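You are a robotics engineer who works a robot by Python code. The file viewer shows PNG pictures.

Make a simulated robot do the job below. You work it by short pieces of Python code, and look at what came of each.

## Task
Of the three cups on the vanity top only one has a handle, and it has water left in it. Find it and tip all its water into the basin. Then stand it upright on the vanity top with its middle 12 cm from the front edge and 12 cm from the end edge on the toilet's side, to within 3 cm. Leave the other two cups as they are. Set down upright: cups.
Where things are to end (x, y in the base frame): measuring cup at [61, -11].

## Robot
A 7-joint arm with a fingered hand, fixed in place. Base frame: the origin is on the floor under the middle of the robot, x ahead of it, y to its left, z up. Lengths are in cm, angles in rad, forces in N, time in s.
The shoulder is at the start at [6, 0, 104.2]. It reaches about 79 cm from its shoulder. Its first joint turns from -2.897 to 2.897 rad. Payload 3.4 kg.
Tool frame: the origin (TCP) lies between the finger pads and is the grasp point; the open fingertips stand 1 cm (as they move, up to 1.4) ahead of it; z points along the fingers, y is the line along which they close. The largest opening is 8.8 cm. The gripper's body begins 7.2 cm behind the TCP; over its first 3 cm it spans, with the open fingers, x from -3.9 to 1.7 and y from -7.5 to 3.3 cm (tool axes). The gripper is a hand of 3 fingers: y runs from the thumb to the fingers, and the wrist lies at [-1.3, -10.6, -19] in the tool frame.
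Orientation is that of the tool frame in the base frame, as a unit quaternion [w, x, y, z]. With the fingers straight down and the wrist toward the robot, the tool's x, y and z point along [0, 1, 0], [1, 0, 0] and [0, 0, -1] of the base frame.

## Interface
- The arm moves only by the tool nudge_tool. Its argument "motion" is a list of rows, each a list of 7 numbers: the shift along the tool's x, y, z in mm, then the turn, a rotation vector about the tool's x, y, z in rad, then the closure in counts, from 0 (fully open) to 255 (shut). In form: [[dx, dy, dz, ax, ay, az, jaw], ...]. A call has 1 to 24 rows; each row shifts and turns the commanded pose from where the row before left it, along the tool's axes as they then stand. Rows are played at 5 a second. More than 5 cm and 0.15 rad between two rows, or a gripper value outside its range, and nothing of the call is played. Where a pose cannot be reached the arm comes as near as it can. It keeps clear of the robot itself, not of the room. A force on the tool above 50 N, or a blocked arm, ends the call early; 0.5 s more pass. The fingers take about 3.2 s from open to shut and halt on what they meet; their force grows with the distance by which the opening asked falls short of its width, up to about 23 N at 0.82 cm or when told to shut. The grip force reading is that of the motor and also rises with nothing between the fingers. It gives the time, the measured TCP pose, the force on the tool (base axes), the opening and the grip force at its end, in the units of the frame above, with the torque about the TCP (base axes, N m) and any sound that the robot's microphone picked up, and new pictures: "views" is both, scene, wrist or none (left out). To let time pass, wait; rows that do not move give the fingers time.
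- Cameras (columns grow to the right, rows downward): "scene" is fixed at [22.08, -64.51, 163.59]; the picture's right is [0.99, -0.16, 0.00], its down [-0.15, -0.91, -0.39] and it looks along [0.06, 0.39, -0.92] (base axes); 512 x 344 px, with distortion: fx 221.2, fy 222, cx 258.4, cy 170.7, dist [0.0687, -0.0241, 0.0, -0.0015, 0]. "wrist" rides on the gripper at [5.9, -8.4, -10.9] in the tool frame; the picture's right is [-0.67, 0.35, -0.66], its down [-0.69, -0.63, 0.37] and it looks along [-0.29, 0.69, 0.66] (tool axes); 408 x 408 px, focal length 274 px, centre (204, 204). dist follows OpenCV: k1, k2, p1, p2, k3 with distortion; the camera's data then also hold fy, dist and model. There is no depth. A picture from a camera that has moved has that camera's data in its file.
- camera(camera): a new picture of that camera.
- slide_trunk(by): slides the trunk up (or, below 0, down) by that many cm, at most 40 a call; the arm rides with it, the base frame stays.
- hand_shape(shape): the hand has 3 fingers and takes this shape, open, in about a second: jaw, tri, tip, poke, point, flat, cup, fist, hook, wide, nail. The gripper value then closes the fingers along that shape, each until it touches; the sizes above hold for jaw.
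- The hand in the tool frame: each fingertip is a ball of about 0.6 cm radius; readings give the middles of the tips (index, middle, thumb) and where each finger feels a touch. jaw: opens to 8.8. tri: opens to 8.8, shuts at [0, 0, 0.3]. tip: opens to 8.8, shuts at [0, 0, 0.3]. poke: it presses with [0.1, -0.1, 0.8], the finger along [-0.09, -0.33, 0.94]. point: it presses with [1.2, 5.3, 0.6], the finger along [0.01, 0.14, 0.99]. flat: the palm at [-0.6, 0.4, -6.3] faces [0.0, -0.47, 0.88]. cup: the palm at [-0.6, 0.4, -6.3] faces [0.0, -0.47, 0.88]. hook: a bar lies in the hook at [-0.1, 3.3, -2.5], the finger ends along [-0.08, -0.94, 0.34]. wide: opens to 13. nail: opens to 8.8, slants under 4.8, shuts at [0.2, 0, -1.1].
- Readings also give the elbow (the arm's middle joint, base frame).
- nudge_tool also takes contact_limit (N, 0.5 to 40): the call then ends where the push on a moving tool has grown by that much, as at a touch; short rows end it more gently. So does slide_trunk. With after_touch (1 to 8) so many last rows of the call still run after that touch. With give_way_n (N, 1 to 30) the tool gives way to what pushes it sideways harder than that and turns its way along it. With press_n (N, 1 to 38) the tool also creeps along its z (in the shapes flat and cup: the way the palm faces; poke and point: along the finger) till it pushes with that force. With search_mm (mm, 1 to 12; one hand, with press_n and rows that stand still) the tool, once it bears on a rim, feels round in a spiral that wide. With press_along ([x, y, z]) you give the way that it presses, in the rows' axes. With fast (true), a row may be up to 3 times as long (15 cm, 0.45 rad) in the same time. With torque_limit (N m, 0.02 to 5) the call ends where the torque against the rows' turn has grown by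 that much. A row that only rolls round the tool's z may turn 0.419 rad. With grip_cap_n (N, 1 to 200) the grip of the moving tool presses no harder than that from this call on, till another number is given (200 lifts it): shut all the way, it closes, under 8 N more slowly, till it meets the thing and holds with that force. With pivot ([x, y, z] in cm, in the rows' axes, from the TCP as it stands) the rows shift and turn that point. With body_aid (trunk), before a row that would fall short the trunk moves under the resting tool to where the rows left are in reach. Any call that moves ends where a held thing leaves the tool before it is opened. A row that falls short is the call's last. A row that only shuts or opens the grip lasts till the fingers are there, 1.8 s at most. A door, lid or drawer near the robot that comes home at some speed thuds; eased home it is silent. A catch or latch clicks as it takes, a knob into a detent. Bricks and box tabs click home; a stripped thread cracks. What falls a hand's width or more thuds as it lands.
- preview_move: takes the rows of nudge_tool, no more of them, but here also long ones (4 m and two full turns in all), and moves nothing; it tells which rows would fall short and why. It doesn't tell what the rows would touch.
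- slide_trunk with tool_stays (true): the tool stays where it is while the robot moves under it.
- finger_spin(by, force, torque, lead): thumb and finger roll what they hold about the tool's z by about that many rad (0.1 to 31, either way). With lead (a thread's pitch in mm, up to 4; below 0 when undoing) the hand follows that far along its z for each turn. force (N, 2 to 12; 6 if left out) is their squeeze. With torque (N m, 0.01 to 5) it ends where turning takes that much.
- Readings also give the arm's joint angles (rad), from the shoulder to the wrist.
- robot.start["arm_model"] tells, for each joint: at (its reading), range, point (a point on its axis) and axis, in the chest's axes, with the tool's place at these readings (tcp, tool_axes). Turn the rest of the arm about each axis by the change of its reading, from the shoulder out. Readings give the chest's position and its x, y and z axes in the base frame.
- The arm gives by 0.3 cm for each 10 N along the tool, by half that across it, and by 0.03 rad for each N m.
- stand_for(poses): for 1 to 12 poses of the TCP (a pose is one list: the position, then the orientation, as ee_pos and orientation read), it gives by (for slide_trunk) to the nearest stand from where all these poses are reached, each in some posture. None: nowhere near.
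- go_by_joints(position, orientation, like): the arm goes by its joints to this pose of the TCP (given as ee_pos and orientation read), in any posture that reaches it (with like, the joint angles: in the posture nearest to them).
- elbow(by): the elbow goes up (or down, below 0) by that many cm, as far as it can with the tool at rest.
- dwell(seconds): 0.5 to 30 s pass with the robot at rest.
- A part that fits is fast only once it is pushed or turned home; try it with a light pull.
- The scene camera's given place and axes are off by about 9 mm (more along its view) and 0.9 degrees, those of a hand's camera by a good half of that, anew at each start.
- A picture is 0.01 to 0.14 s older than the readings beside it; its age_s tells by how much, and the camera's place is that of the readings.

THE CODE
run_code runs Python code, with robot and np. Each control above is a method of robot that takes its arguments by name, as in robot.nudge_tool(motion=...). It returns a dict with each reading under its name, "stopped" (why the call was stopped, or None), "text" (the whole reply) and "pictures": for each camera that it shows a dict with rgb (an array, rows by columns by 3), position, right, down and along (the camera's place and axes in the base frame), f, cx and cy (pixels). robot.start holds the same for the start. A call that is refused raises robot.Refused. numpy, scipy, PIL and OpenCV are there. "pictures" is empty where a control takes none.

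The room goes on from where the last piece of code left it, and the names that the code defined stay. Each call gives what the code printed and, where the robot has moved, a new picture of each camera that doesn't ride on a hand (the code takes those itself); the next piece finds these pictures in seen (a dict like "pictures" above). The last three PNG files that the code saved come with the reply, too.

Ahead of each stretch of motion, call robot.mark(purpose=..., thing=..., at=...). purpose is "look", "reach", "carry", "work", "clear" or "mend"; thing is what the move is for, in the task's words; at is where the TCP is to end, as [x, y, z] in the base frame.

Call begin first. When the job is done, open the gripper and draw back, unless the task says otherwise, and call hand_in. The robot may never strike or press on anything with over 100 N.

Request:
begin()

```text
The code runs in /workdir/runs/start0.
clock: 0.0
ee_pos: [16.83, -38.52, 115.52]
orientation: [-0.001, 0.707, 0.708, 0.0]
ft_force: [0.7, -0.2, 0.4]
wrist_torque: [-0.01, 0.02, -0.02]
gripper_width: 8.75
grasp_force: 0.1
shape: jaw
fingertips: [[0.49, 4.82, 0.16], [-0.9, 4.97, 0.27], [0.01, -5.04, 0.11]]
joint angles: [1.529, 0.222, -0.038, 1.274, 0.654, 1.628, -1.524]
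elbow: [6.04, -9.02, 129.09]
trunk travel left (down, up): [-51.5, 7.5]
chest position: [-0.11, 0.03, 104.06]
chest axes: [[1.0, 0.0004, 0.0009], [-0.0004, 1.0, 0.0001], [-0.0009, -0.0001, 1.0]]
at 0 s; pictures: scene
```

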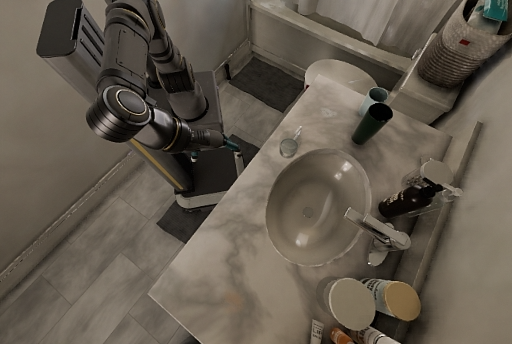

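```python
import numpy as np, cv2, json
from PIL import Image
s=robot.start
print({k:(v if k not in('pictures',) else None) for k,v in s.items()})
p=s['pictures']['scene']
print({k:v for k,v in p.items() if k!='rgb'})
im=Image.fromarray(p['rgb']); im.resize((1536,1032),Image.LANCZOS).save('s0.png')
im.crop((250,70,420,200)).resize((1360,1040),Image.LANCZOS).save('s0c.png')
w=robot.camera(camera='wrist')
print(w['text'])
pw=w['pictures']['wrist']
print({k:v for k,v in pw.items() if k!='rgb'})
Image.fromarray(pw['rgb']).resize((816,816),Image.LANCZOS).save('w0.png')
```

```text
{'stopped': None, 'text': 'clock: 0.0\nee_pos: [16.83, -38.52, 115.52]\norientation: [-0.001, 0.707, 0.708, 0.0]\nft_force: [0.7, -0.2, 0.4]\nwrist_torque: [-0.01, 0.02, -0.02]\ngripper_width: 8.75\ngrasp_force: 0.1\nshape: jaw\nfingertips: [[0.49, 4.82, 0.16], [-0.9, 4.97, 0.27], [0.01, -5.04, 0.11]]\njoint angles: [1.529, 0.222, -0.038, 1.274, 0.654, 1.628, -1.524]\nelbow: [6.04, -9.02, 129.09]\ntrunk travel left (down, up): [-51.5, 7.5]\nchest position: [-0.11, 0.03, 104.06]\nchest axes: [[1.0, 0.0004, 0.0009], [-0.0004, 1.0, 0.0001], [-0.0009, -0.0001, 1.0]]', 'clock': 0.0, 'ee_pos': [16.83, -38.52, 115.52], 'orientation': [-0.001, 0.707, 0.708, 0.0], 'ft_force': [0.7, -0.2, 0.4], 'wrist_torque': [-0.01, 0.02, -0.02], 'gripper_width': 8.75, 'grasp_force': 0.1, 'shape': 'jaw', 'fingertips': [[0.49, 4.82, 0.16], [-0.9, 4.97, 0.27], [0.01, -5.04, 0.11]], 'joint angles': [1.529, 0.222, -0.038, 1.274, 0.654, 1.628, -1.524], 'elbow': [6.04, -9.02, 129.09], 'trunk travel left (down, up)': [-51.5, 7.5], 'chest position': [-0.11, 0.03, 104.06], 'chest axes': [[1.0, 0.0004, 0.0009], [-0.0004, 1.0, 0.0001], [-0.0009, -0.0001, 1.0]], 'pictures': None, 'arm_model': {'at': [1.52891, 0.22201, -0.03892, 1.27479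, 0.65502, 1.62752, -1.5228], 'range': [[-2.86234, 2.86234], [-1.46608, 2.05949], [-2.56563, 2.56563], [0.03491, 2.56563], [-2.86234, 2.86234], [-2.00713, 2.00713], [-3.00197, 3.00197]], 'point': [[6.08, 0.01, -15.32], [6.09, 0.01, 0.03], [6.17, -1.71, 7.65], [6.36, -9.05, 24.68], [6.44, -18.71, 28.83], [6.54, -39.78, 30.4], [10.74, -39.77, 24.8]], 'axis': [[-0.0009, -0.0001, -1.0], [0.9991, 0.0419, -0.0009], [0.0101, -0.2198, 0.9755], [0.9999, 0.0041, -0.0094], [0.0048, -0.9972, 0.0743], [0.7985, 0.0485, 0.6], [0.6007, 0.0002, -0.7995]], 'slides': [False, False, False, False, False, False, False], 'tcp': [17.1, -38.5, 11.41], 'tool_axes': [[-0.0006, 1.0, -0.0002], [1.0, 0.0006, -0.0014], [-0.0014, -0.0002, -1.0]]}}
{'position': array([ 22.08, -64.51, 163.59]), 'right': array([ 0.9872, -0.1597,  0.    ]), 'down': array([-0.1468, -0.9079, -0.3926]), 'along': array([ 0.0627,  0.3876, -0.9197]), 'f': 221.2, 'cx': 258.4, 'cy': 170.7, 'fy': 222.0, 'dist': array([ 0.0687, -0.0241,  0.    , -0.0015,  0.    ]), 'model': 'radial', 'age_s': 0.025}
taken
{'position': array([  8.61, -32.51, 126.62]), 'right': array([ 0.3489, -0.6692,  0.6561]), 'down': array([-0.6286, -0.6863, -0.3659]), 'along': array([ 0.6951, -0.2849, -0.6601]), 'f': 274.1, 'cx': 204.0, 'cy': 204.0, 'age_s': 0.048}
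at 0 s; pictures: s0.png, s0c.png, w0.png
```

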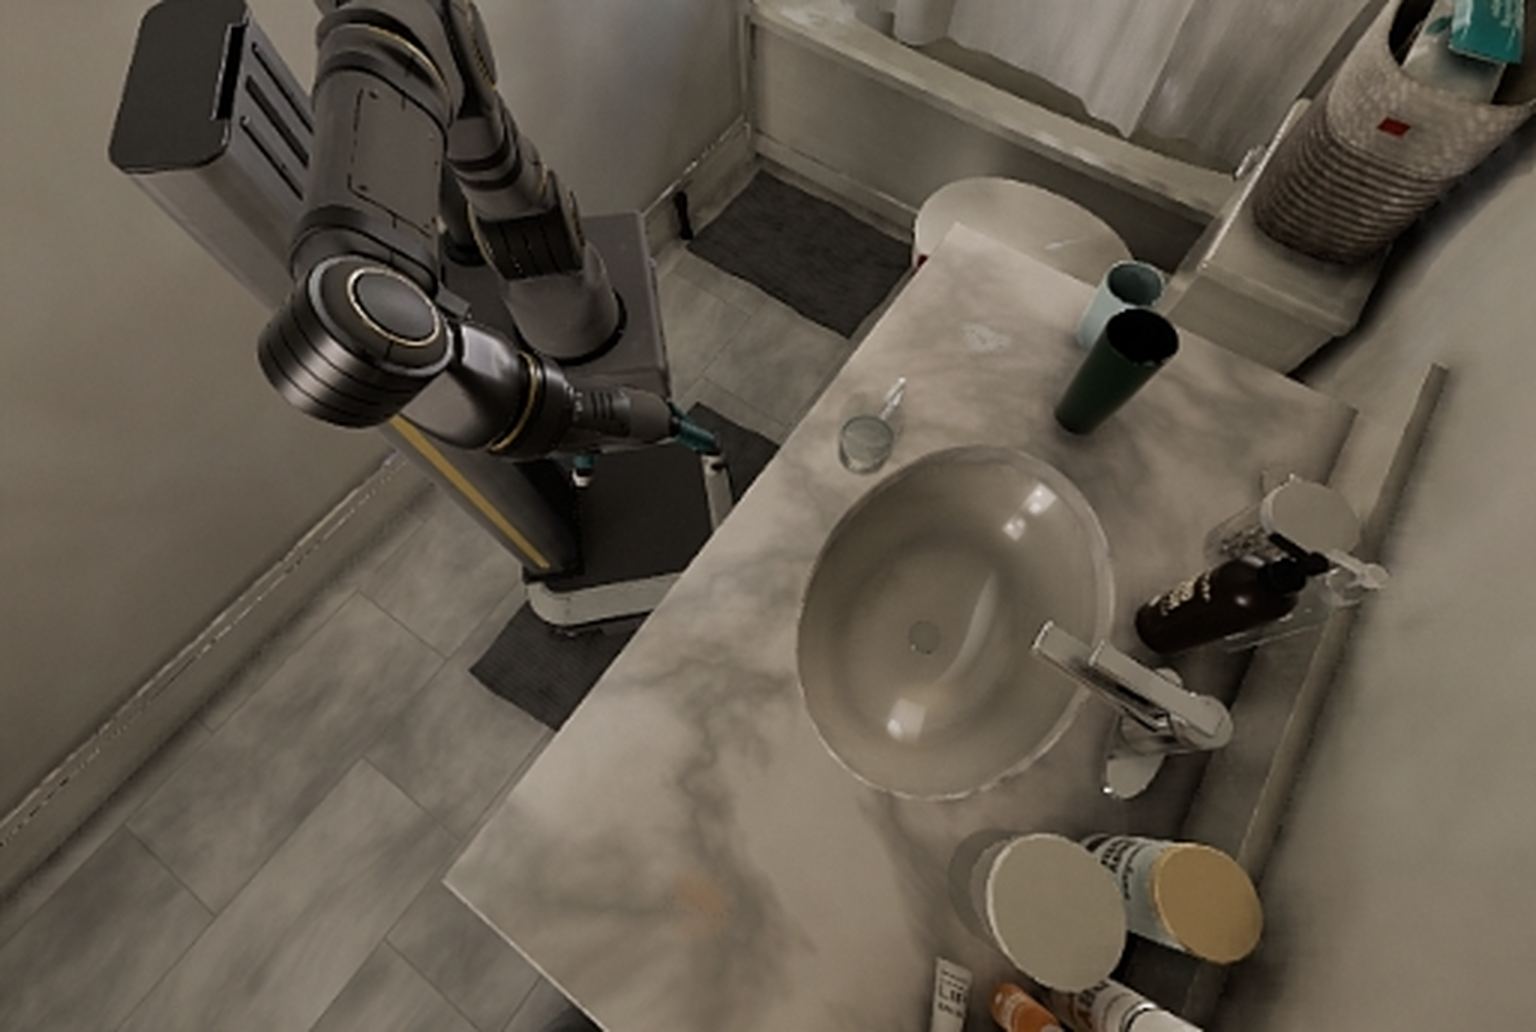

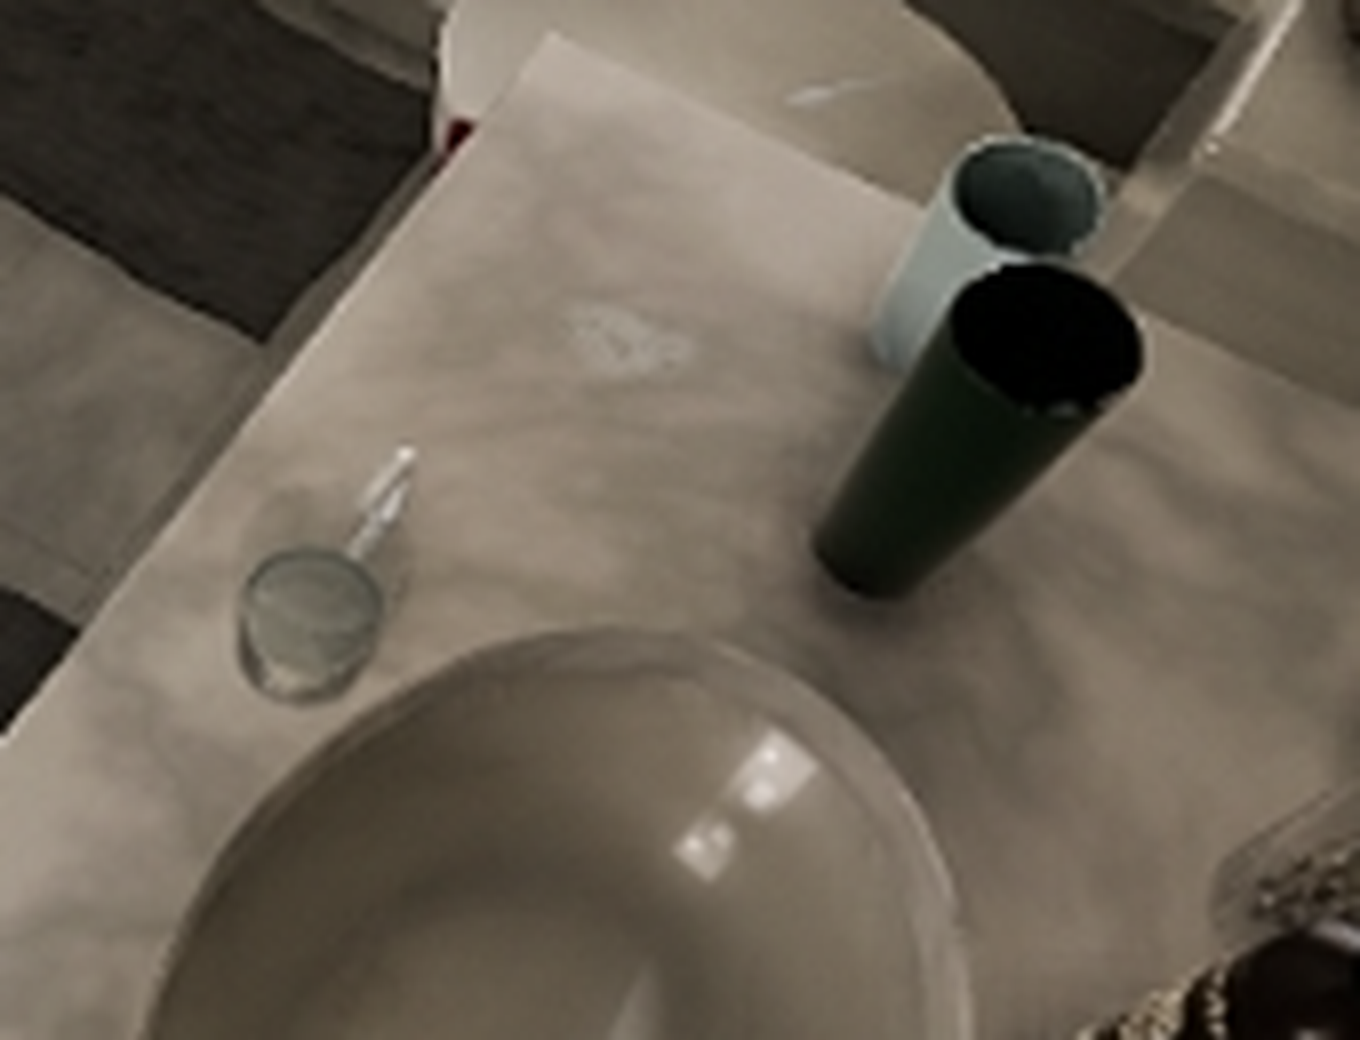

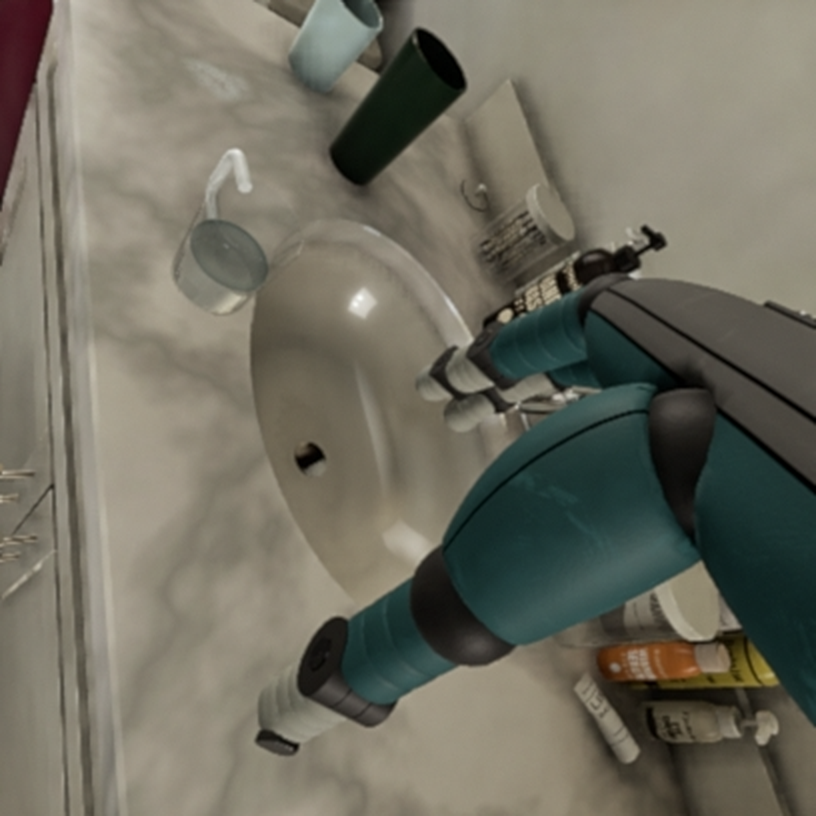

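```python
from scipy.spatial.transform import Rotation as Rot
def ray(p,u,v):
    if 'dist' in p and p['dist'] is not None:
        K=np.array([[p['f'],0,p['cx']],[0,p.get('fy',p['f']),p['cy']],[0,0,1]])
        x,y=cv2.undistortPoints(np.array([[[u,v]]],float),K,np.array(p['dist'],float))[0,0]
    else:
        x=(u-p['cx'])/p['f'];y=(v-p['cy'])/p['f']
    d=x*np.array(p['right'])+y*np.array(p['down'])+np.array(p['along'])
    return np.array(p['position'],float),d/np.linalg.norm(d)
def proj(p,P):
    P=np.atleast_2d(np.array(P,float))-np.array(p['position'])
    c=np.stack([P@np.array(p['right']),P@np.array(p['down']),P@np.array(p['along'])],1)
    K=np.array([[p['f'],0,p['cx']],[0,p.get('fy',p['f']),p['cy']],[0,0,1]])
    d=np.array(p['dist'],float) if 'dist' in p else np.zeros(5)
    return cv2.projectPoints(c,np.zeros(3),np.zeros(3),K,d)[0][:,0]
def onz(p,u,v,z):
    o,d=ray(p,u,v);return o+d*(z-o[2])/d[2]
def tri(*rs):
    A=np.zeros((3,3));b=np.zeros(3)
    for o,d in rs:
        M=np.eye(3)-np.outer(d,d);A+=M;b+=M@o
    P=np.linalg.solve(A,b)
    return P,[float(np.linalg.norm((np.eye(3)-np.outer(d,d))@(P-o))) for o,d in rs]
def crop(p,box,k,name,gamma=1.0,stretch=True):
    a=p['rgb'][box[1]:box[3],box[0]:box[2]].astype(float)
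    if stretch:
        lo,hi=np.percentile(a,0.3),np.percentile(a,99.9);a=np.clip((a-lo)/(hi-lo),0,1)*255
    a=cv2.resize(a.astype(np.uint8),None,fx=k,fy=k,interpolation=cv2.INTER_CUBIC)
    if name: Image.fromarray(a).save(name)
    return a
S0=p;W0=pw
# average several pictures to reduce grain
def avg(cam,n=6):
    ps=[robot.camera(camera=cam)['pictures'][cam] for _ in range(n)]
    q=dict(ps[-1]);q['rgb']=np.mean([x['rgb'] for x in ps],0).round().astype(np.uint8);return q
S0=avg('scene');W0=avg('wrist')
crop(S0,(265,115,315,170),18,'a.png');crop(W0,(70,60,150,170),10,'b.png')
print(tri(ray(S0,922/3-.33,636/3-.33),ray(W0,310/2-.25,459/2-.25)))
```

```text
(array([ 45.08264309, -47.44392754,  74.45766268]), [0.4986369085437132, 0.4986369085437083])
at 0 s; pictures: a.png, b.png
```

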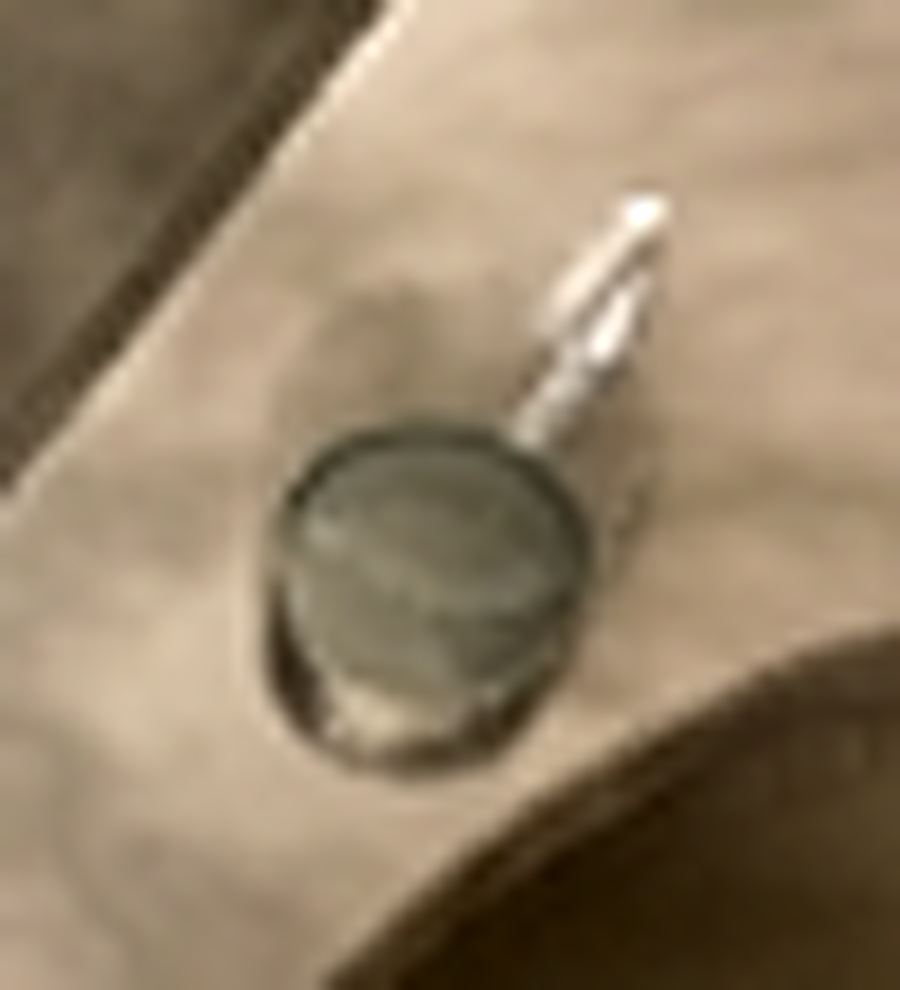

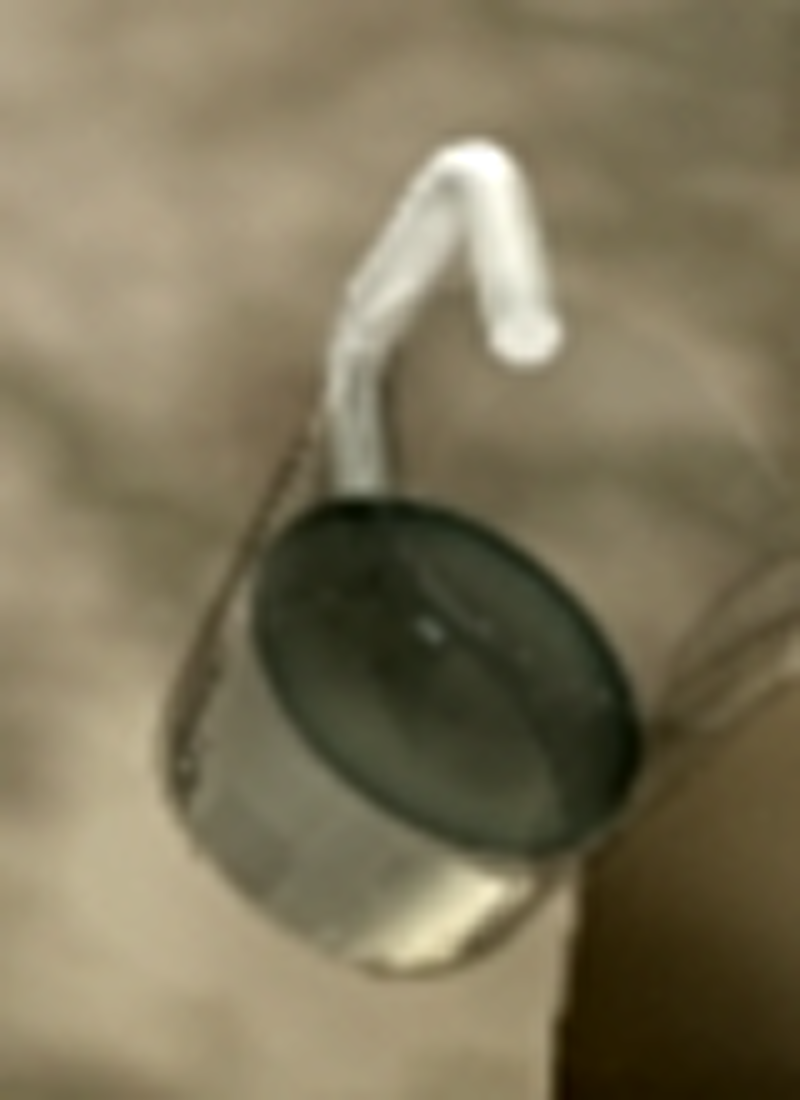

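```python
def sc(x,y):return ray(S0,265+x/18-.5,115+y/18-.5)
def wc(x,y):return ray(W0,70+x/10-.5,60+y/10-.5)
np.set_printoptions(precision=2,suppress=True)
print('water',tri(sc(434,562),wc(447,676)))
print('h top out',tri(sc(645,208),wc(478,168)))
print('h top in',tri(sc(555,310),wc(525,338)))
print('h low out',tri(sc(608,338),wc(355,335)))
def s3(x,y):return ray(S0,x/3-.5,y/3-.5)
def w2(x,y):return ray(W0,x/2-.5,y/2-.5)
print('smudge',tri(s3(985,338),w2(217,80)))
print('green top',tri(s3(1142,337),w2(440,60)))
print('blue top',tri(s3(1135,283),w2(360,8)))
print('lid',tri(s3(1308,520),w2(553,213)))
for z in (84,85,86,87,88):
    print(z,[onz(S0,x/3-.5,y/3-.5,z) for x,y in[(957,222),(443,882),(1355,410)]])
crop(W0,(0,0,204,204),5,'a.png');crop(S0,(250,130,390,280),7,'b.png')
```

```text
water (array([ 38.93, -27.69,  95.37]), [0.36203330838760683, 0.36203330838760955])
h top out (array([ 43.62, -22.77,  98.71]), [0.1292890760801261, 0.1292890760801243])
h top in (array([ 41.23, -25.12,  99.21]), [0.0565998329611783, 0.05659983296117158])
h low out (array([ 43.66, -22.75,  94.48]), [0.3270742788478149, 0.32707427884780704])
smudge (array([ 58.05, -13.78,  91.67]), [0.10253591787686331, 0.10253591787685737])
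green top (array([ 66.65, -26.66, 106.23]), [0.12734047170141236, 0.12734047170141802])
blue top (array([ 72.08, -16.62, 101.37]), [0.3341951589763117, 0.3341951589763321])
lid (array([ 77.41, -47.35, 102.19]), [0.2295491528160235, 0.22954915281600485])
84 [array([63.5 , 13.59, 84.  ]), array([-12.9 , -66.04,  84.  ]), array([106.89, -28.5 ,  84.  ])]
85 [array([62.98, 12.61, 85.  ]), array([-12.47, -66.02,  85.  ]), array([105.82, -28.95,  85.  ])]
86 [array([62.46, 11.62, 86.  ]), array([-12.03, -66.01,  86.  ]), array([104.76, -29.4 ,  86.  ])]
87 [array([61.94, 10.64, 87.  ]), array([-11.59, -65.99,  87.  ]), array([103.69, -29.86,  87.  ])]
88 [array([61.42,  9.66, 88.  ]), array([-11.15, -65.97,  88.  ]), array([102.63, -30.31,  88.  ])]
at 0 s; pictures: a.png, b.png
```

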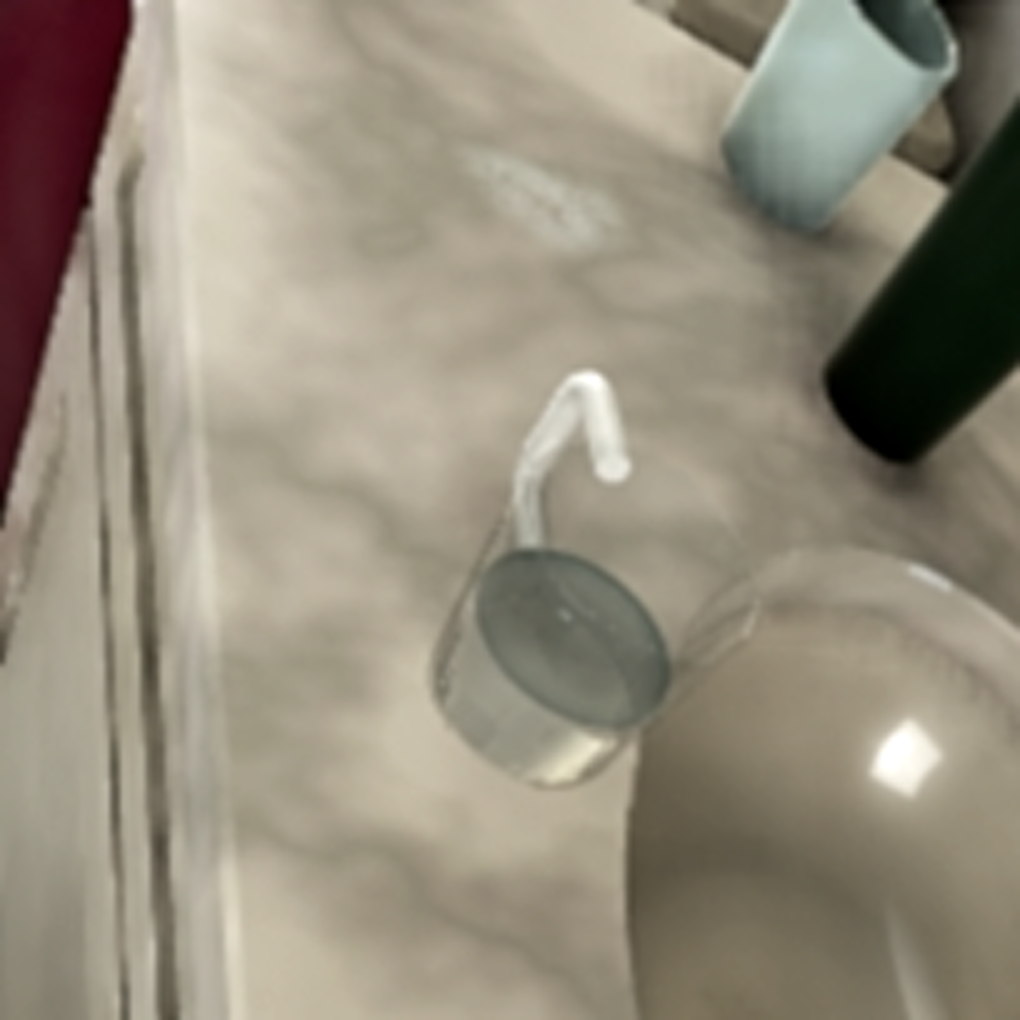

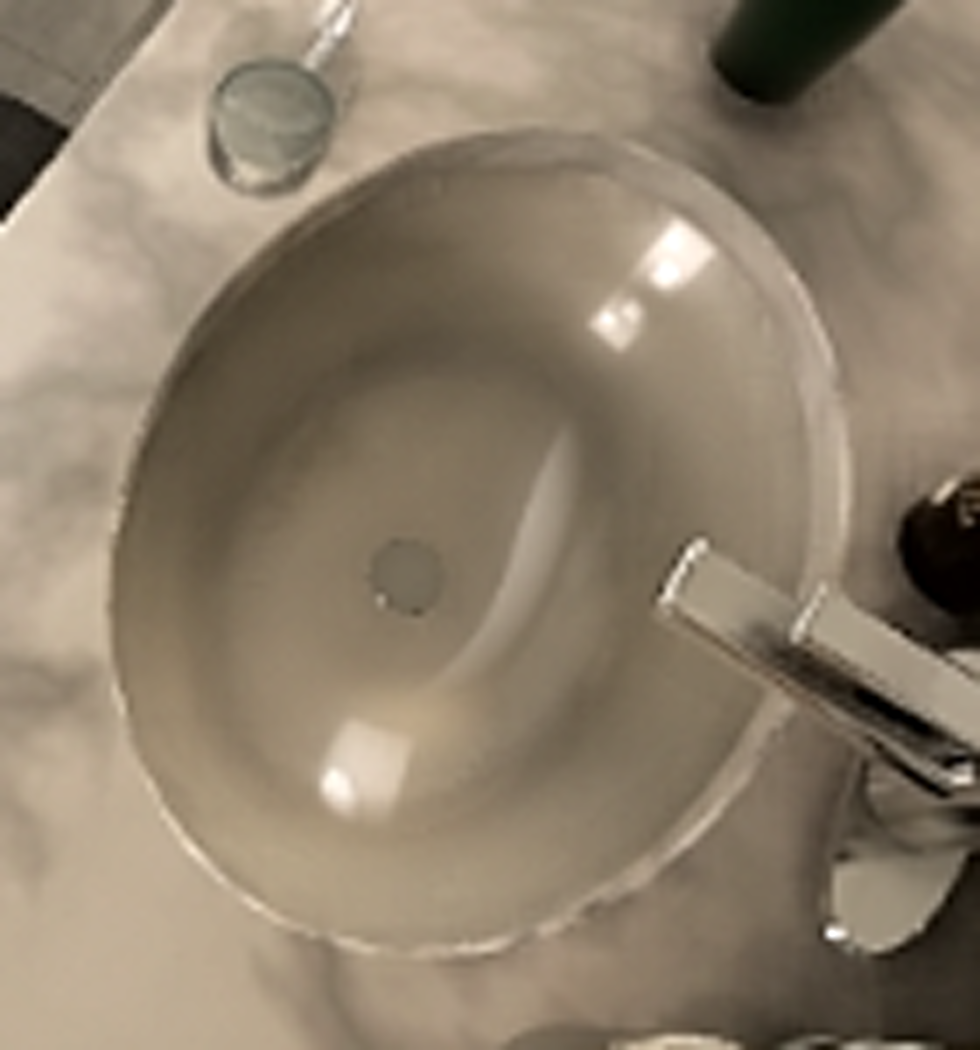

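```python
def ortho(p,z,x0=10,x1=90,y0=-75,y1=10,k=10):
    xs=np.arange(x0,x1,1/k);ys=np.arange(y1,y0,-1/k)
    X,Y=np.meshgrid(xs,ys);P=np.stack([X.ravel(),Y.ravel(),np.full(X.size,z)],1)
    uv=proj(p,P).astype(np.float32)
    return cv2.remap(p['rgb'],uv[:,0].reshape(X.shape),uv[:,1].reshape(X.shape),cv2.INTER_CUBIC)
def grid(a,x0=10,x1=90,y0=-75,y1=10,k=10):
    a=a.copy()
    for x in range(x0,x1,10):
        cv2.line(a,((x-x0)*k,0),((x-x0)*k,a.shape[0]),(255,255,0),1);cv2.putText(a,str(x),((x-x0)*k+2,12),0,.45,(255,255,0))
    for y in range(y1,y0,-10):
        cv2.line(a,(0,(y1-y)*k),(a.shape[1],(y1-y)*k),(255,255,0),1);cv2.putText(a,str(y),(2,(y1-y)*k-2),0,.45,(255,255,0))
    return a
Image.fromarray(np.hstack([grid(ortho(S0,91)),grid(ortho(W0,91))])).save('a.png')
def enh(p,box,k):
    a=p['rgb'][box[1]:box[3],box[0]:box[2]].astype(np.float32)
    g=a.mean(2);g=g-cv2.GaussianBlur(g,(0,0),3)
    g=np.clip(128+g*14,0,255).astype(np.uint8)
    return cv2.resize(g,None,fx=k,fy=k,interpolation=cv2.INTER_CUBIC)
Image.fromarray(enh(W0,(70,60,180,170),9)).save('b.png')
Image.fromarray(enh(S0,(265,115,315,170),18)).save('c.png')
```

```text
at 0 s; pictures: a.png, b.png, c.png
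```

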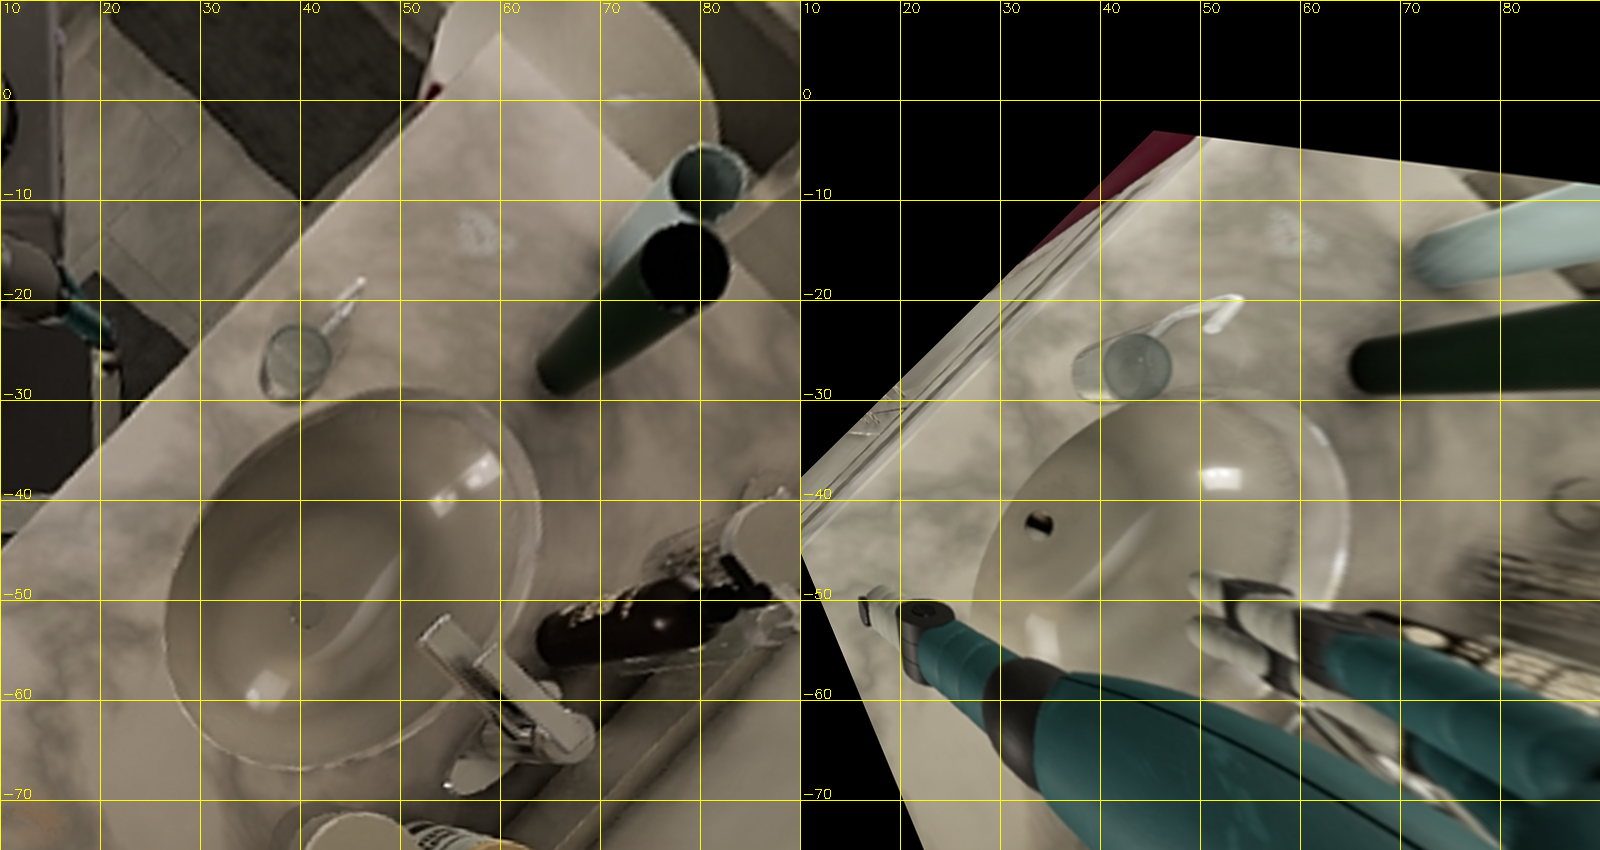

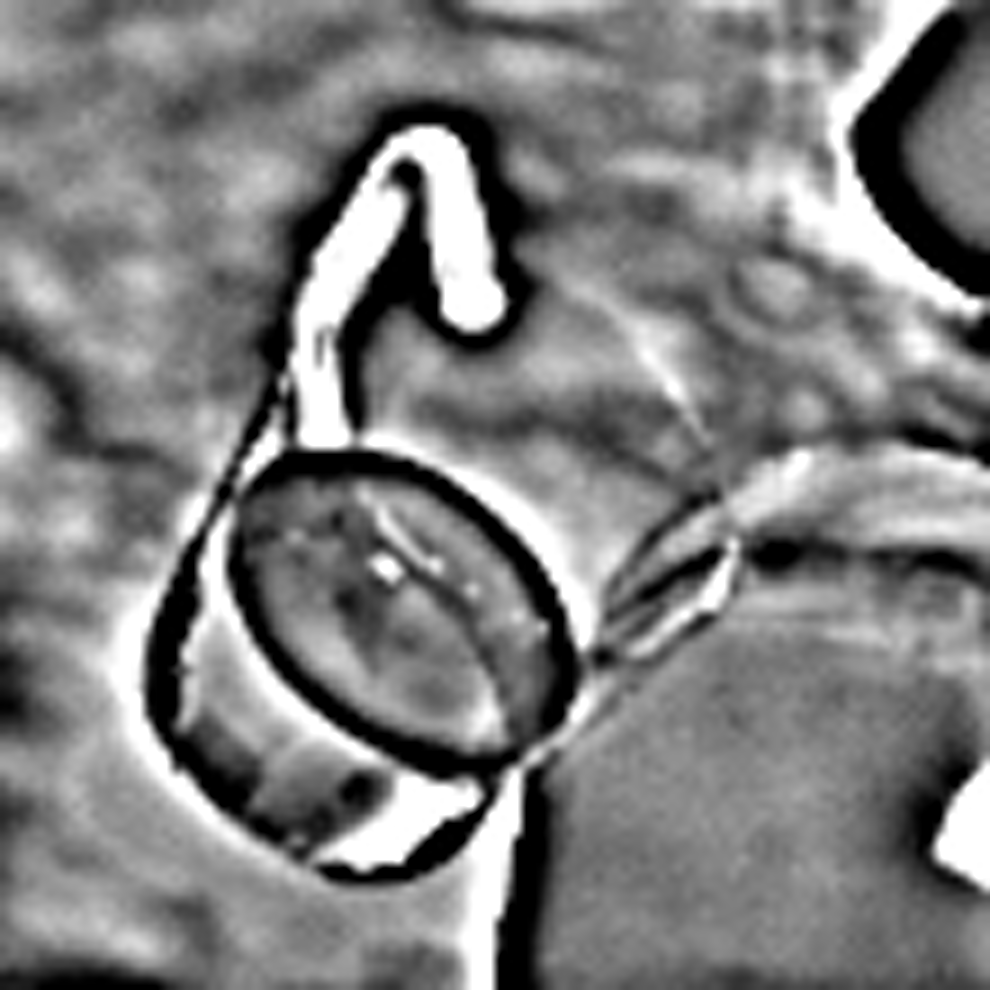

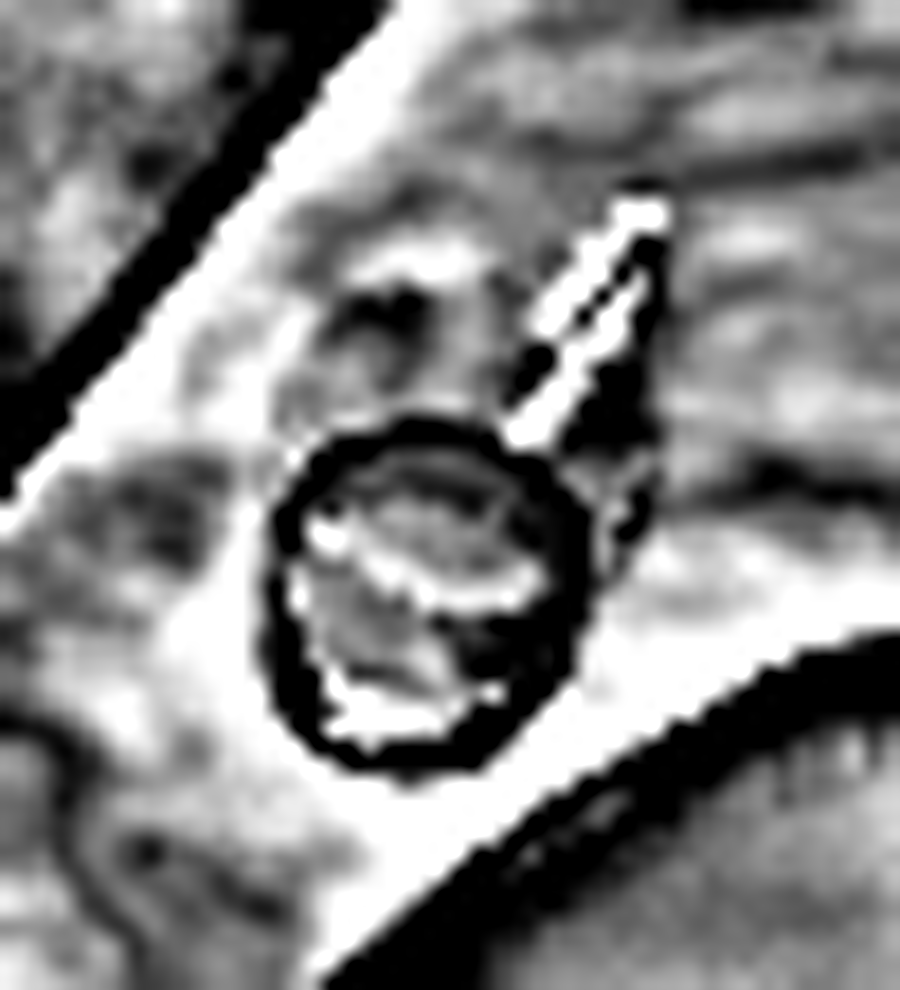

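```python
from scipy.optimize import least_squares
def we(x,y):return (70+x/9-.5,60+y/9-.5)
def se(x,y):return (265+x/18-.5,115+y/18-.5)
rimW=[we(*q) for q in [(580,290),(630,335),(690,415),(730,500),(740,560),(720,608)]]
baseW=[we(*q) for q in [(147,700),(172,765),(240,828),(320,875),(380,883),(440,862)]]
watW=[(70+x/10-.5,60+y/10-.5) for x,y in [(252,600),(290,520),(370,495),(480,525),(590,620),(643,740),(600,835),(530,860),(420,830),(310,740)]]
rimS=[se(*q) for q in [(330,530),(400,575),(470,597),(530,590),(655,450),(420,255)]]
baseS=[se(*q) for q in [(265,670),(320,750),(410,778),(500,760),(565,690)]]
watS=[se(*q) for q in [(275,550),(330,450),(430,420),(540,455),(595,560),(540,670),(440,700)]]
def res(x):
    cx,cy,zb,rb,zw,rw,zr,rr,dx,dy=x;r=[]
    for pts,z,rad in[(baseW,zb,rb),(watW,zw,rw),(rimW,zr,rr)]:
        r+=[np.linalg.norm(onz(W0,*q,z)[:2]-[cx,cy])-rad for q in pts]
    for pts,z,rad in[(baseS,zb,rb),(watS,zw,rw),(rimS,zr,rr)]:
        r+=[.6*(np.linalg.norm(onz(S0,*q,z)[:2]-[cx+dx,cy+dy])-rad) for q in pts]
    r+=[.1*dx,.1*dy]
    return r
f=least_squares(res,[39,-27.7,92,3,95.4,3,100.5,3.6,0,0]);print(f.x,np.std(f.fun))
def circ(c,z,r,n=60):
    t=np.linspace(0,2*np.pi,n);return np.stack([c[0]+r*np.cos(t),c[1]+r*np.sin(t),np.full(n,z)],1)
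def draw(a,p,box,k,P,col=(255,0,0)):
    uv=(proj(p,P)+.5-np.array(box[:2]))*k
    cv2.polylines(a,[uv.round().astype(np.int32)],False,col,1,cv2.LINE_AA)
box=(70,60,180,170);a=crop(W0,box,9,None)
x=f.x
for z,r in[(x[2],x[3]),(x[4],x[5]),(x[6],x[7])]:draw(a,W0,box,9,circ(x[:2],z,r))
Image.fromarray(a).save('a.png')
for z in (100,103,106,109):print('spout tip',z,onz(S0,250+680/7-.5,130+572/7-.5,z),'lever',onz(S0,250+808/7-.5,130+612/7-.5,z))
crop(W0,(190,90,350,250),6,'b.png');crop(S0,(330,140,480,290),7,'c.png')
```

```text
[ 40.34 -27.3   90.8    3.21  94.4    3.13  99.09   3.56  -1.26  -0.05] 0.06530300139100872
spout tip 100 [ 49.43 -54.2  100.  ] lever [ 53.95 -56.53 100.  ]
spout tip 103 [ 48.14 -54.68 103.  ] lever [ 52.45 -56.9  103.  ]
spout tip 106 [ 46.85 -55.17 106.  ] lever [ 50.94 -57.28 106.  ]
spout tip 109 [ 45.56 -55.66 109.  ] lever [ 49.44 -57.66 109.  ]
at 0 s; pictures: a.png, b.png, c.png
```

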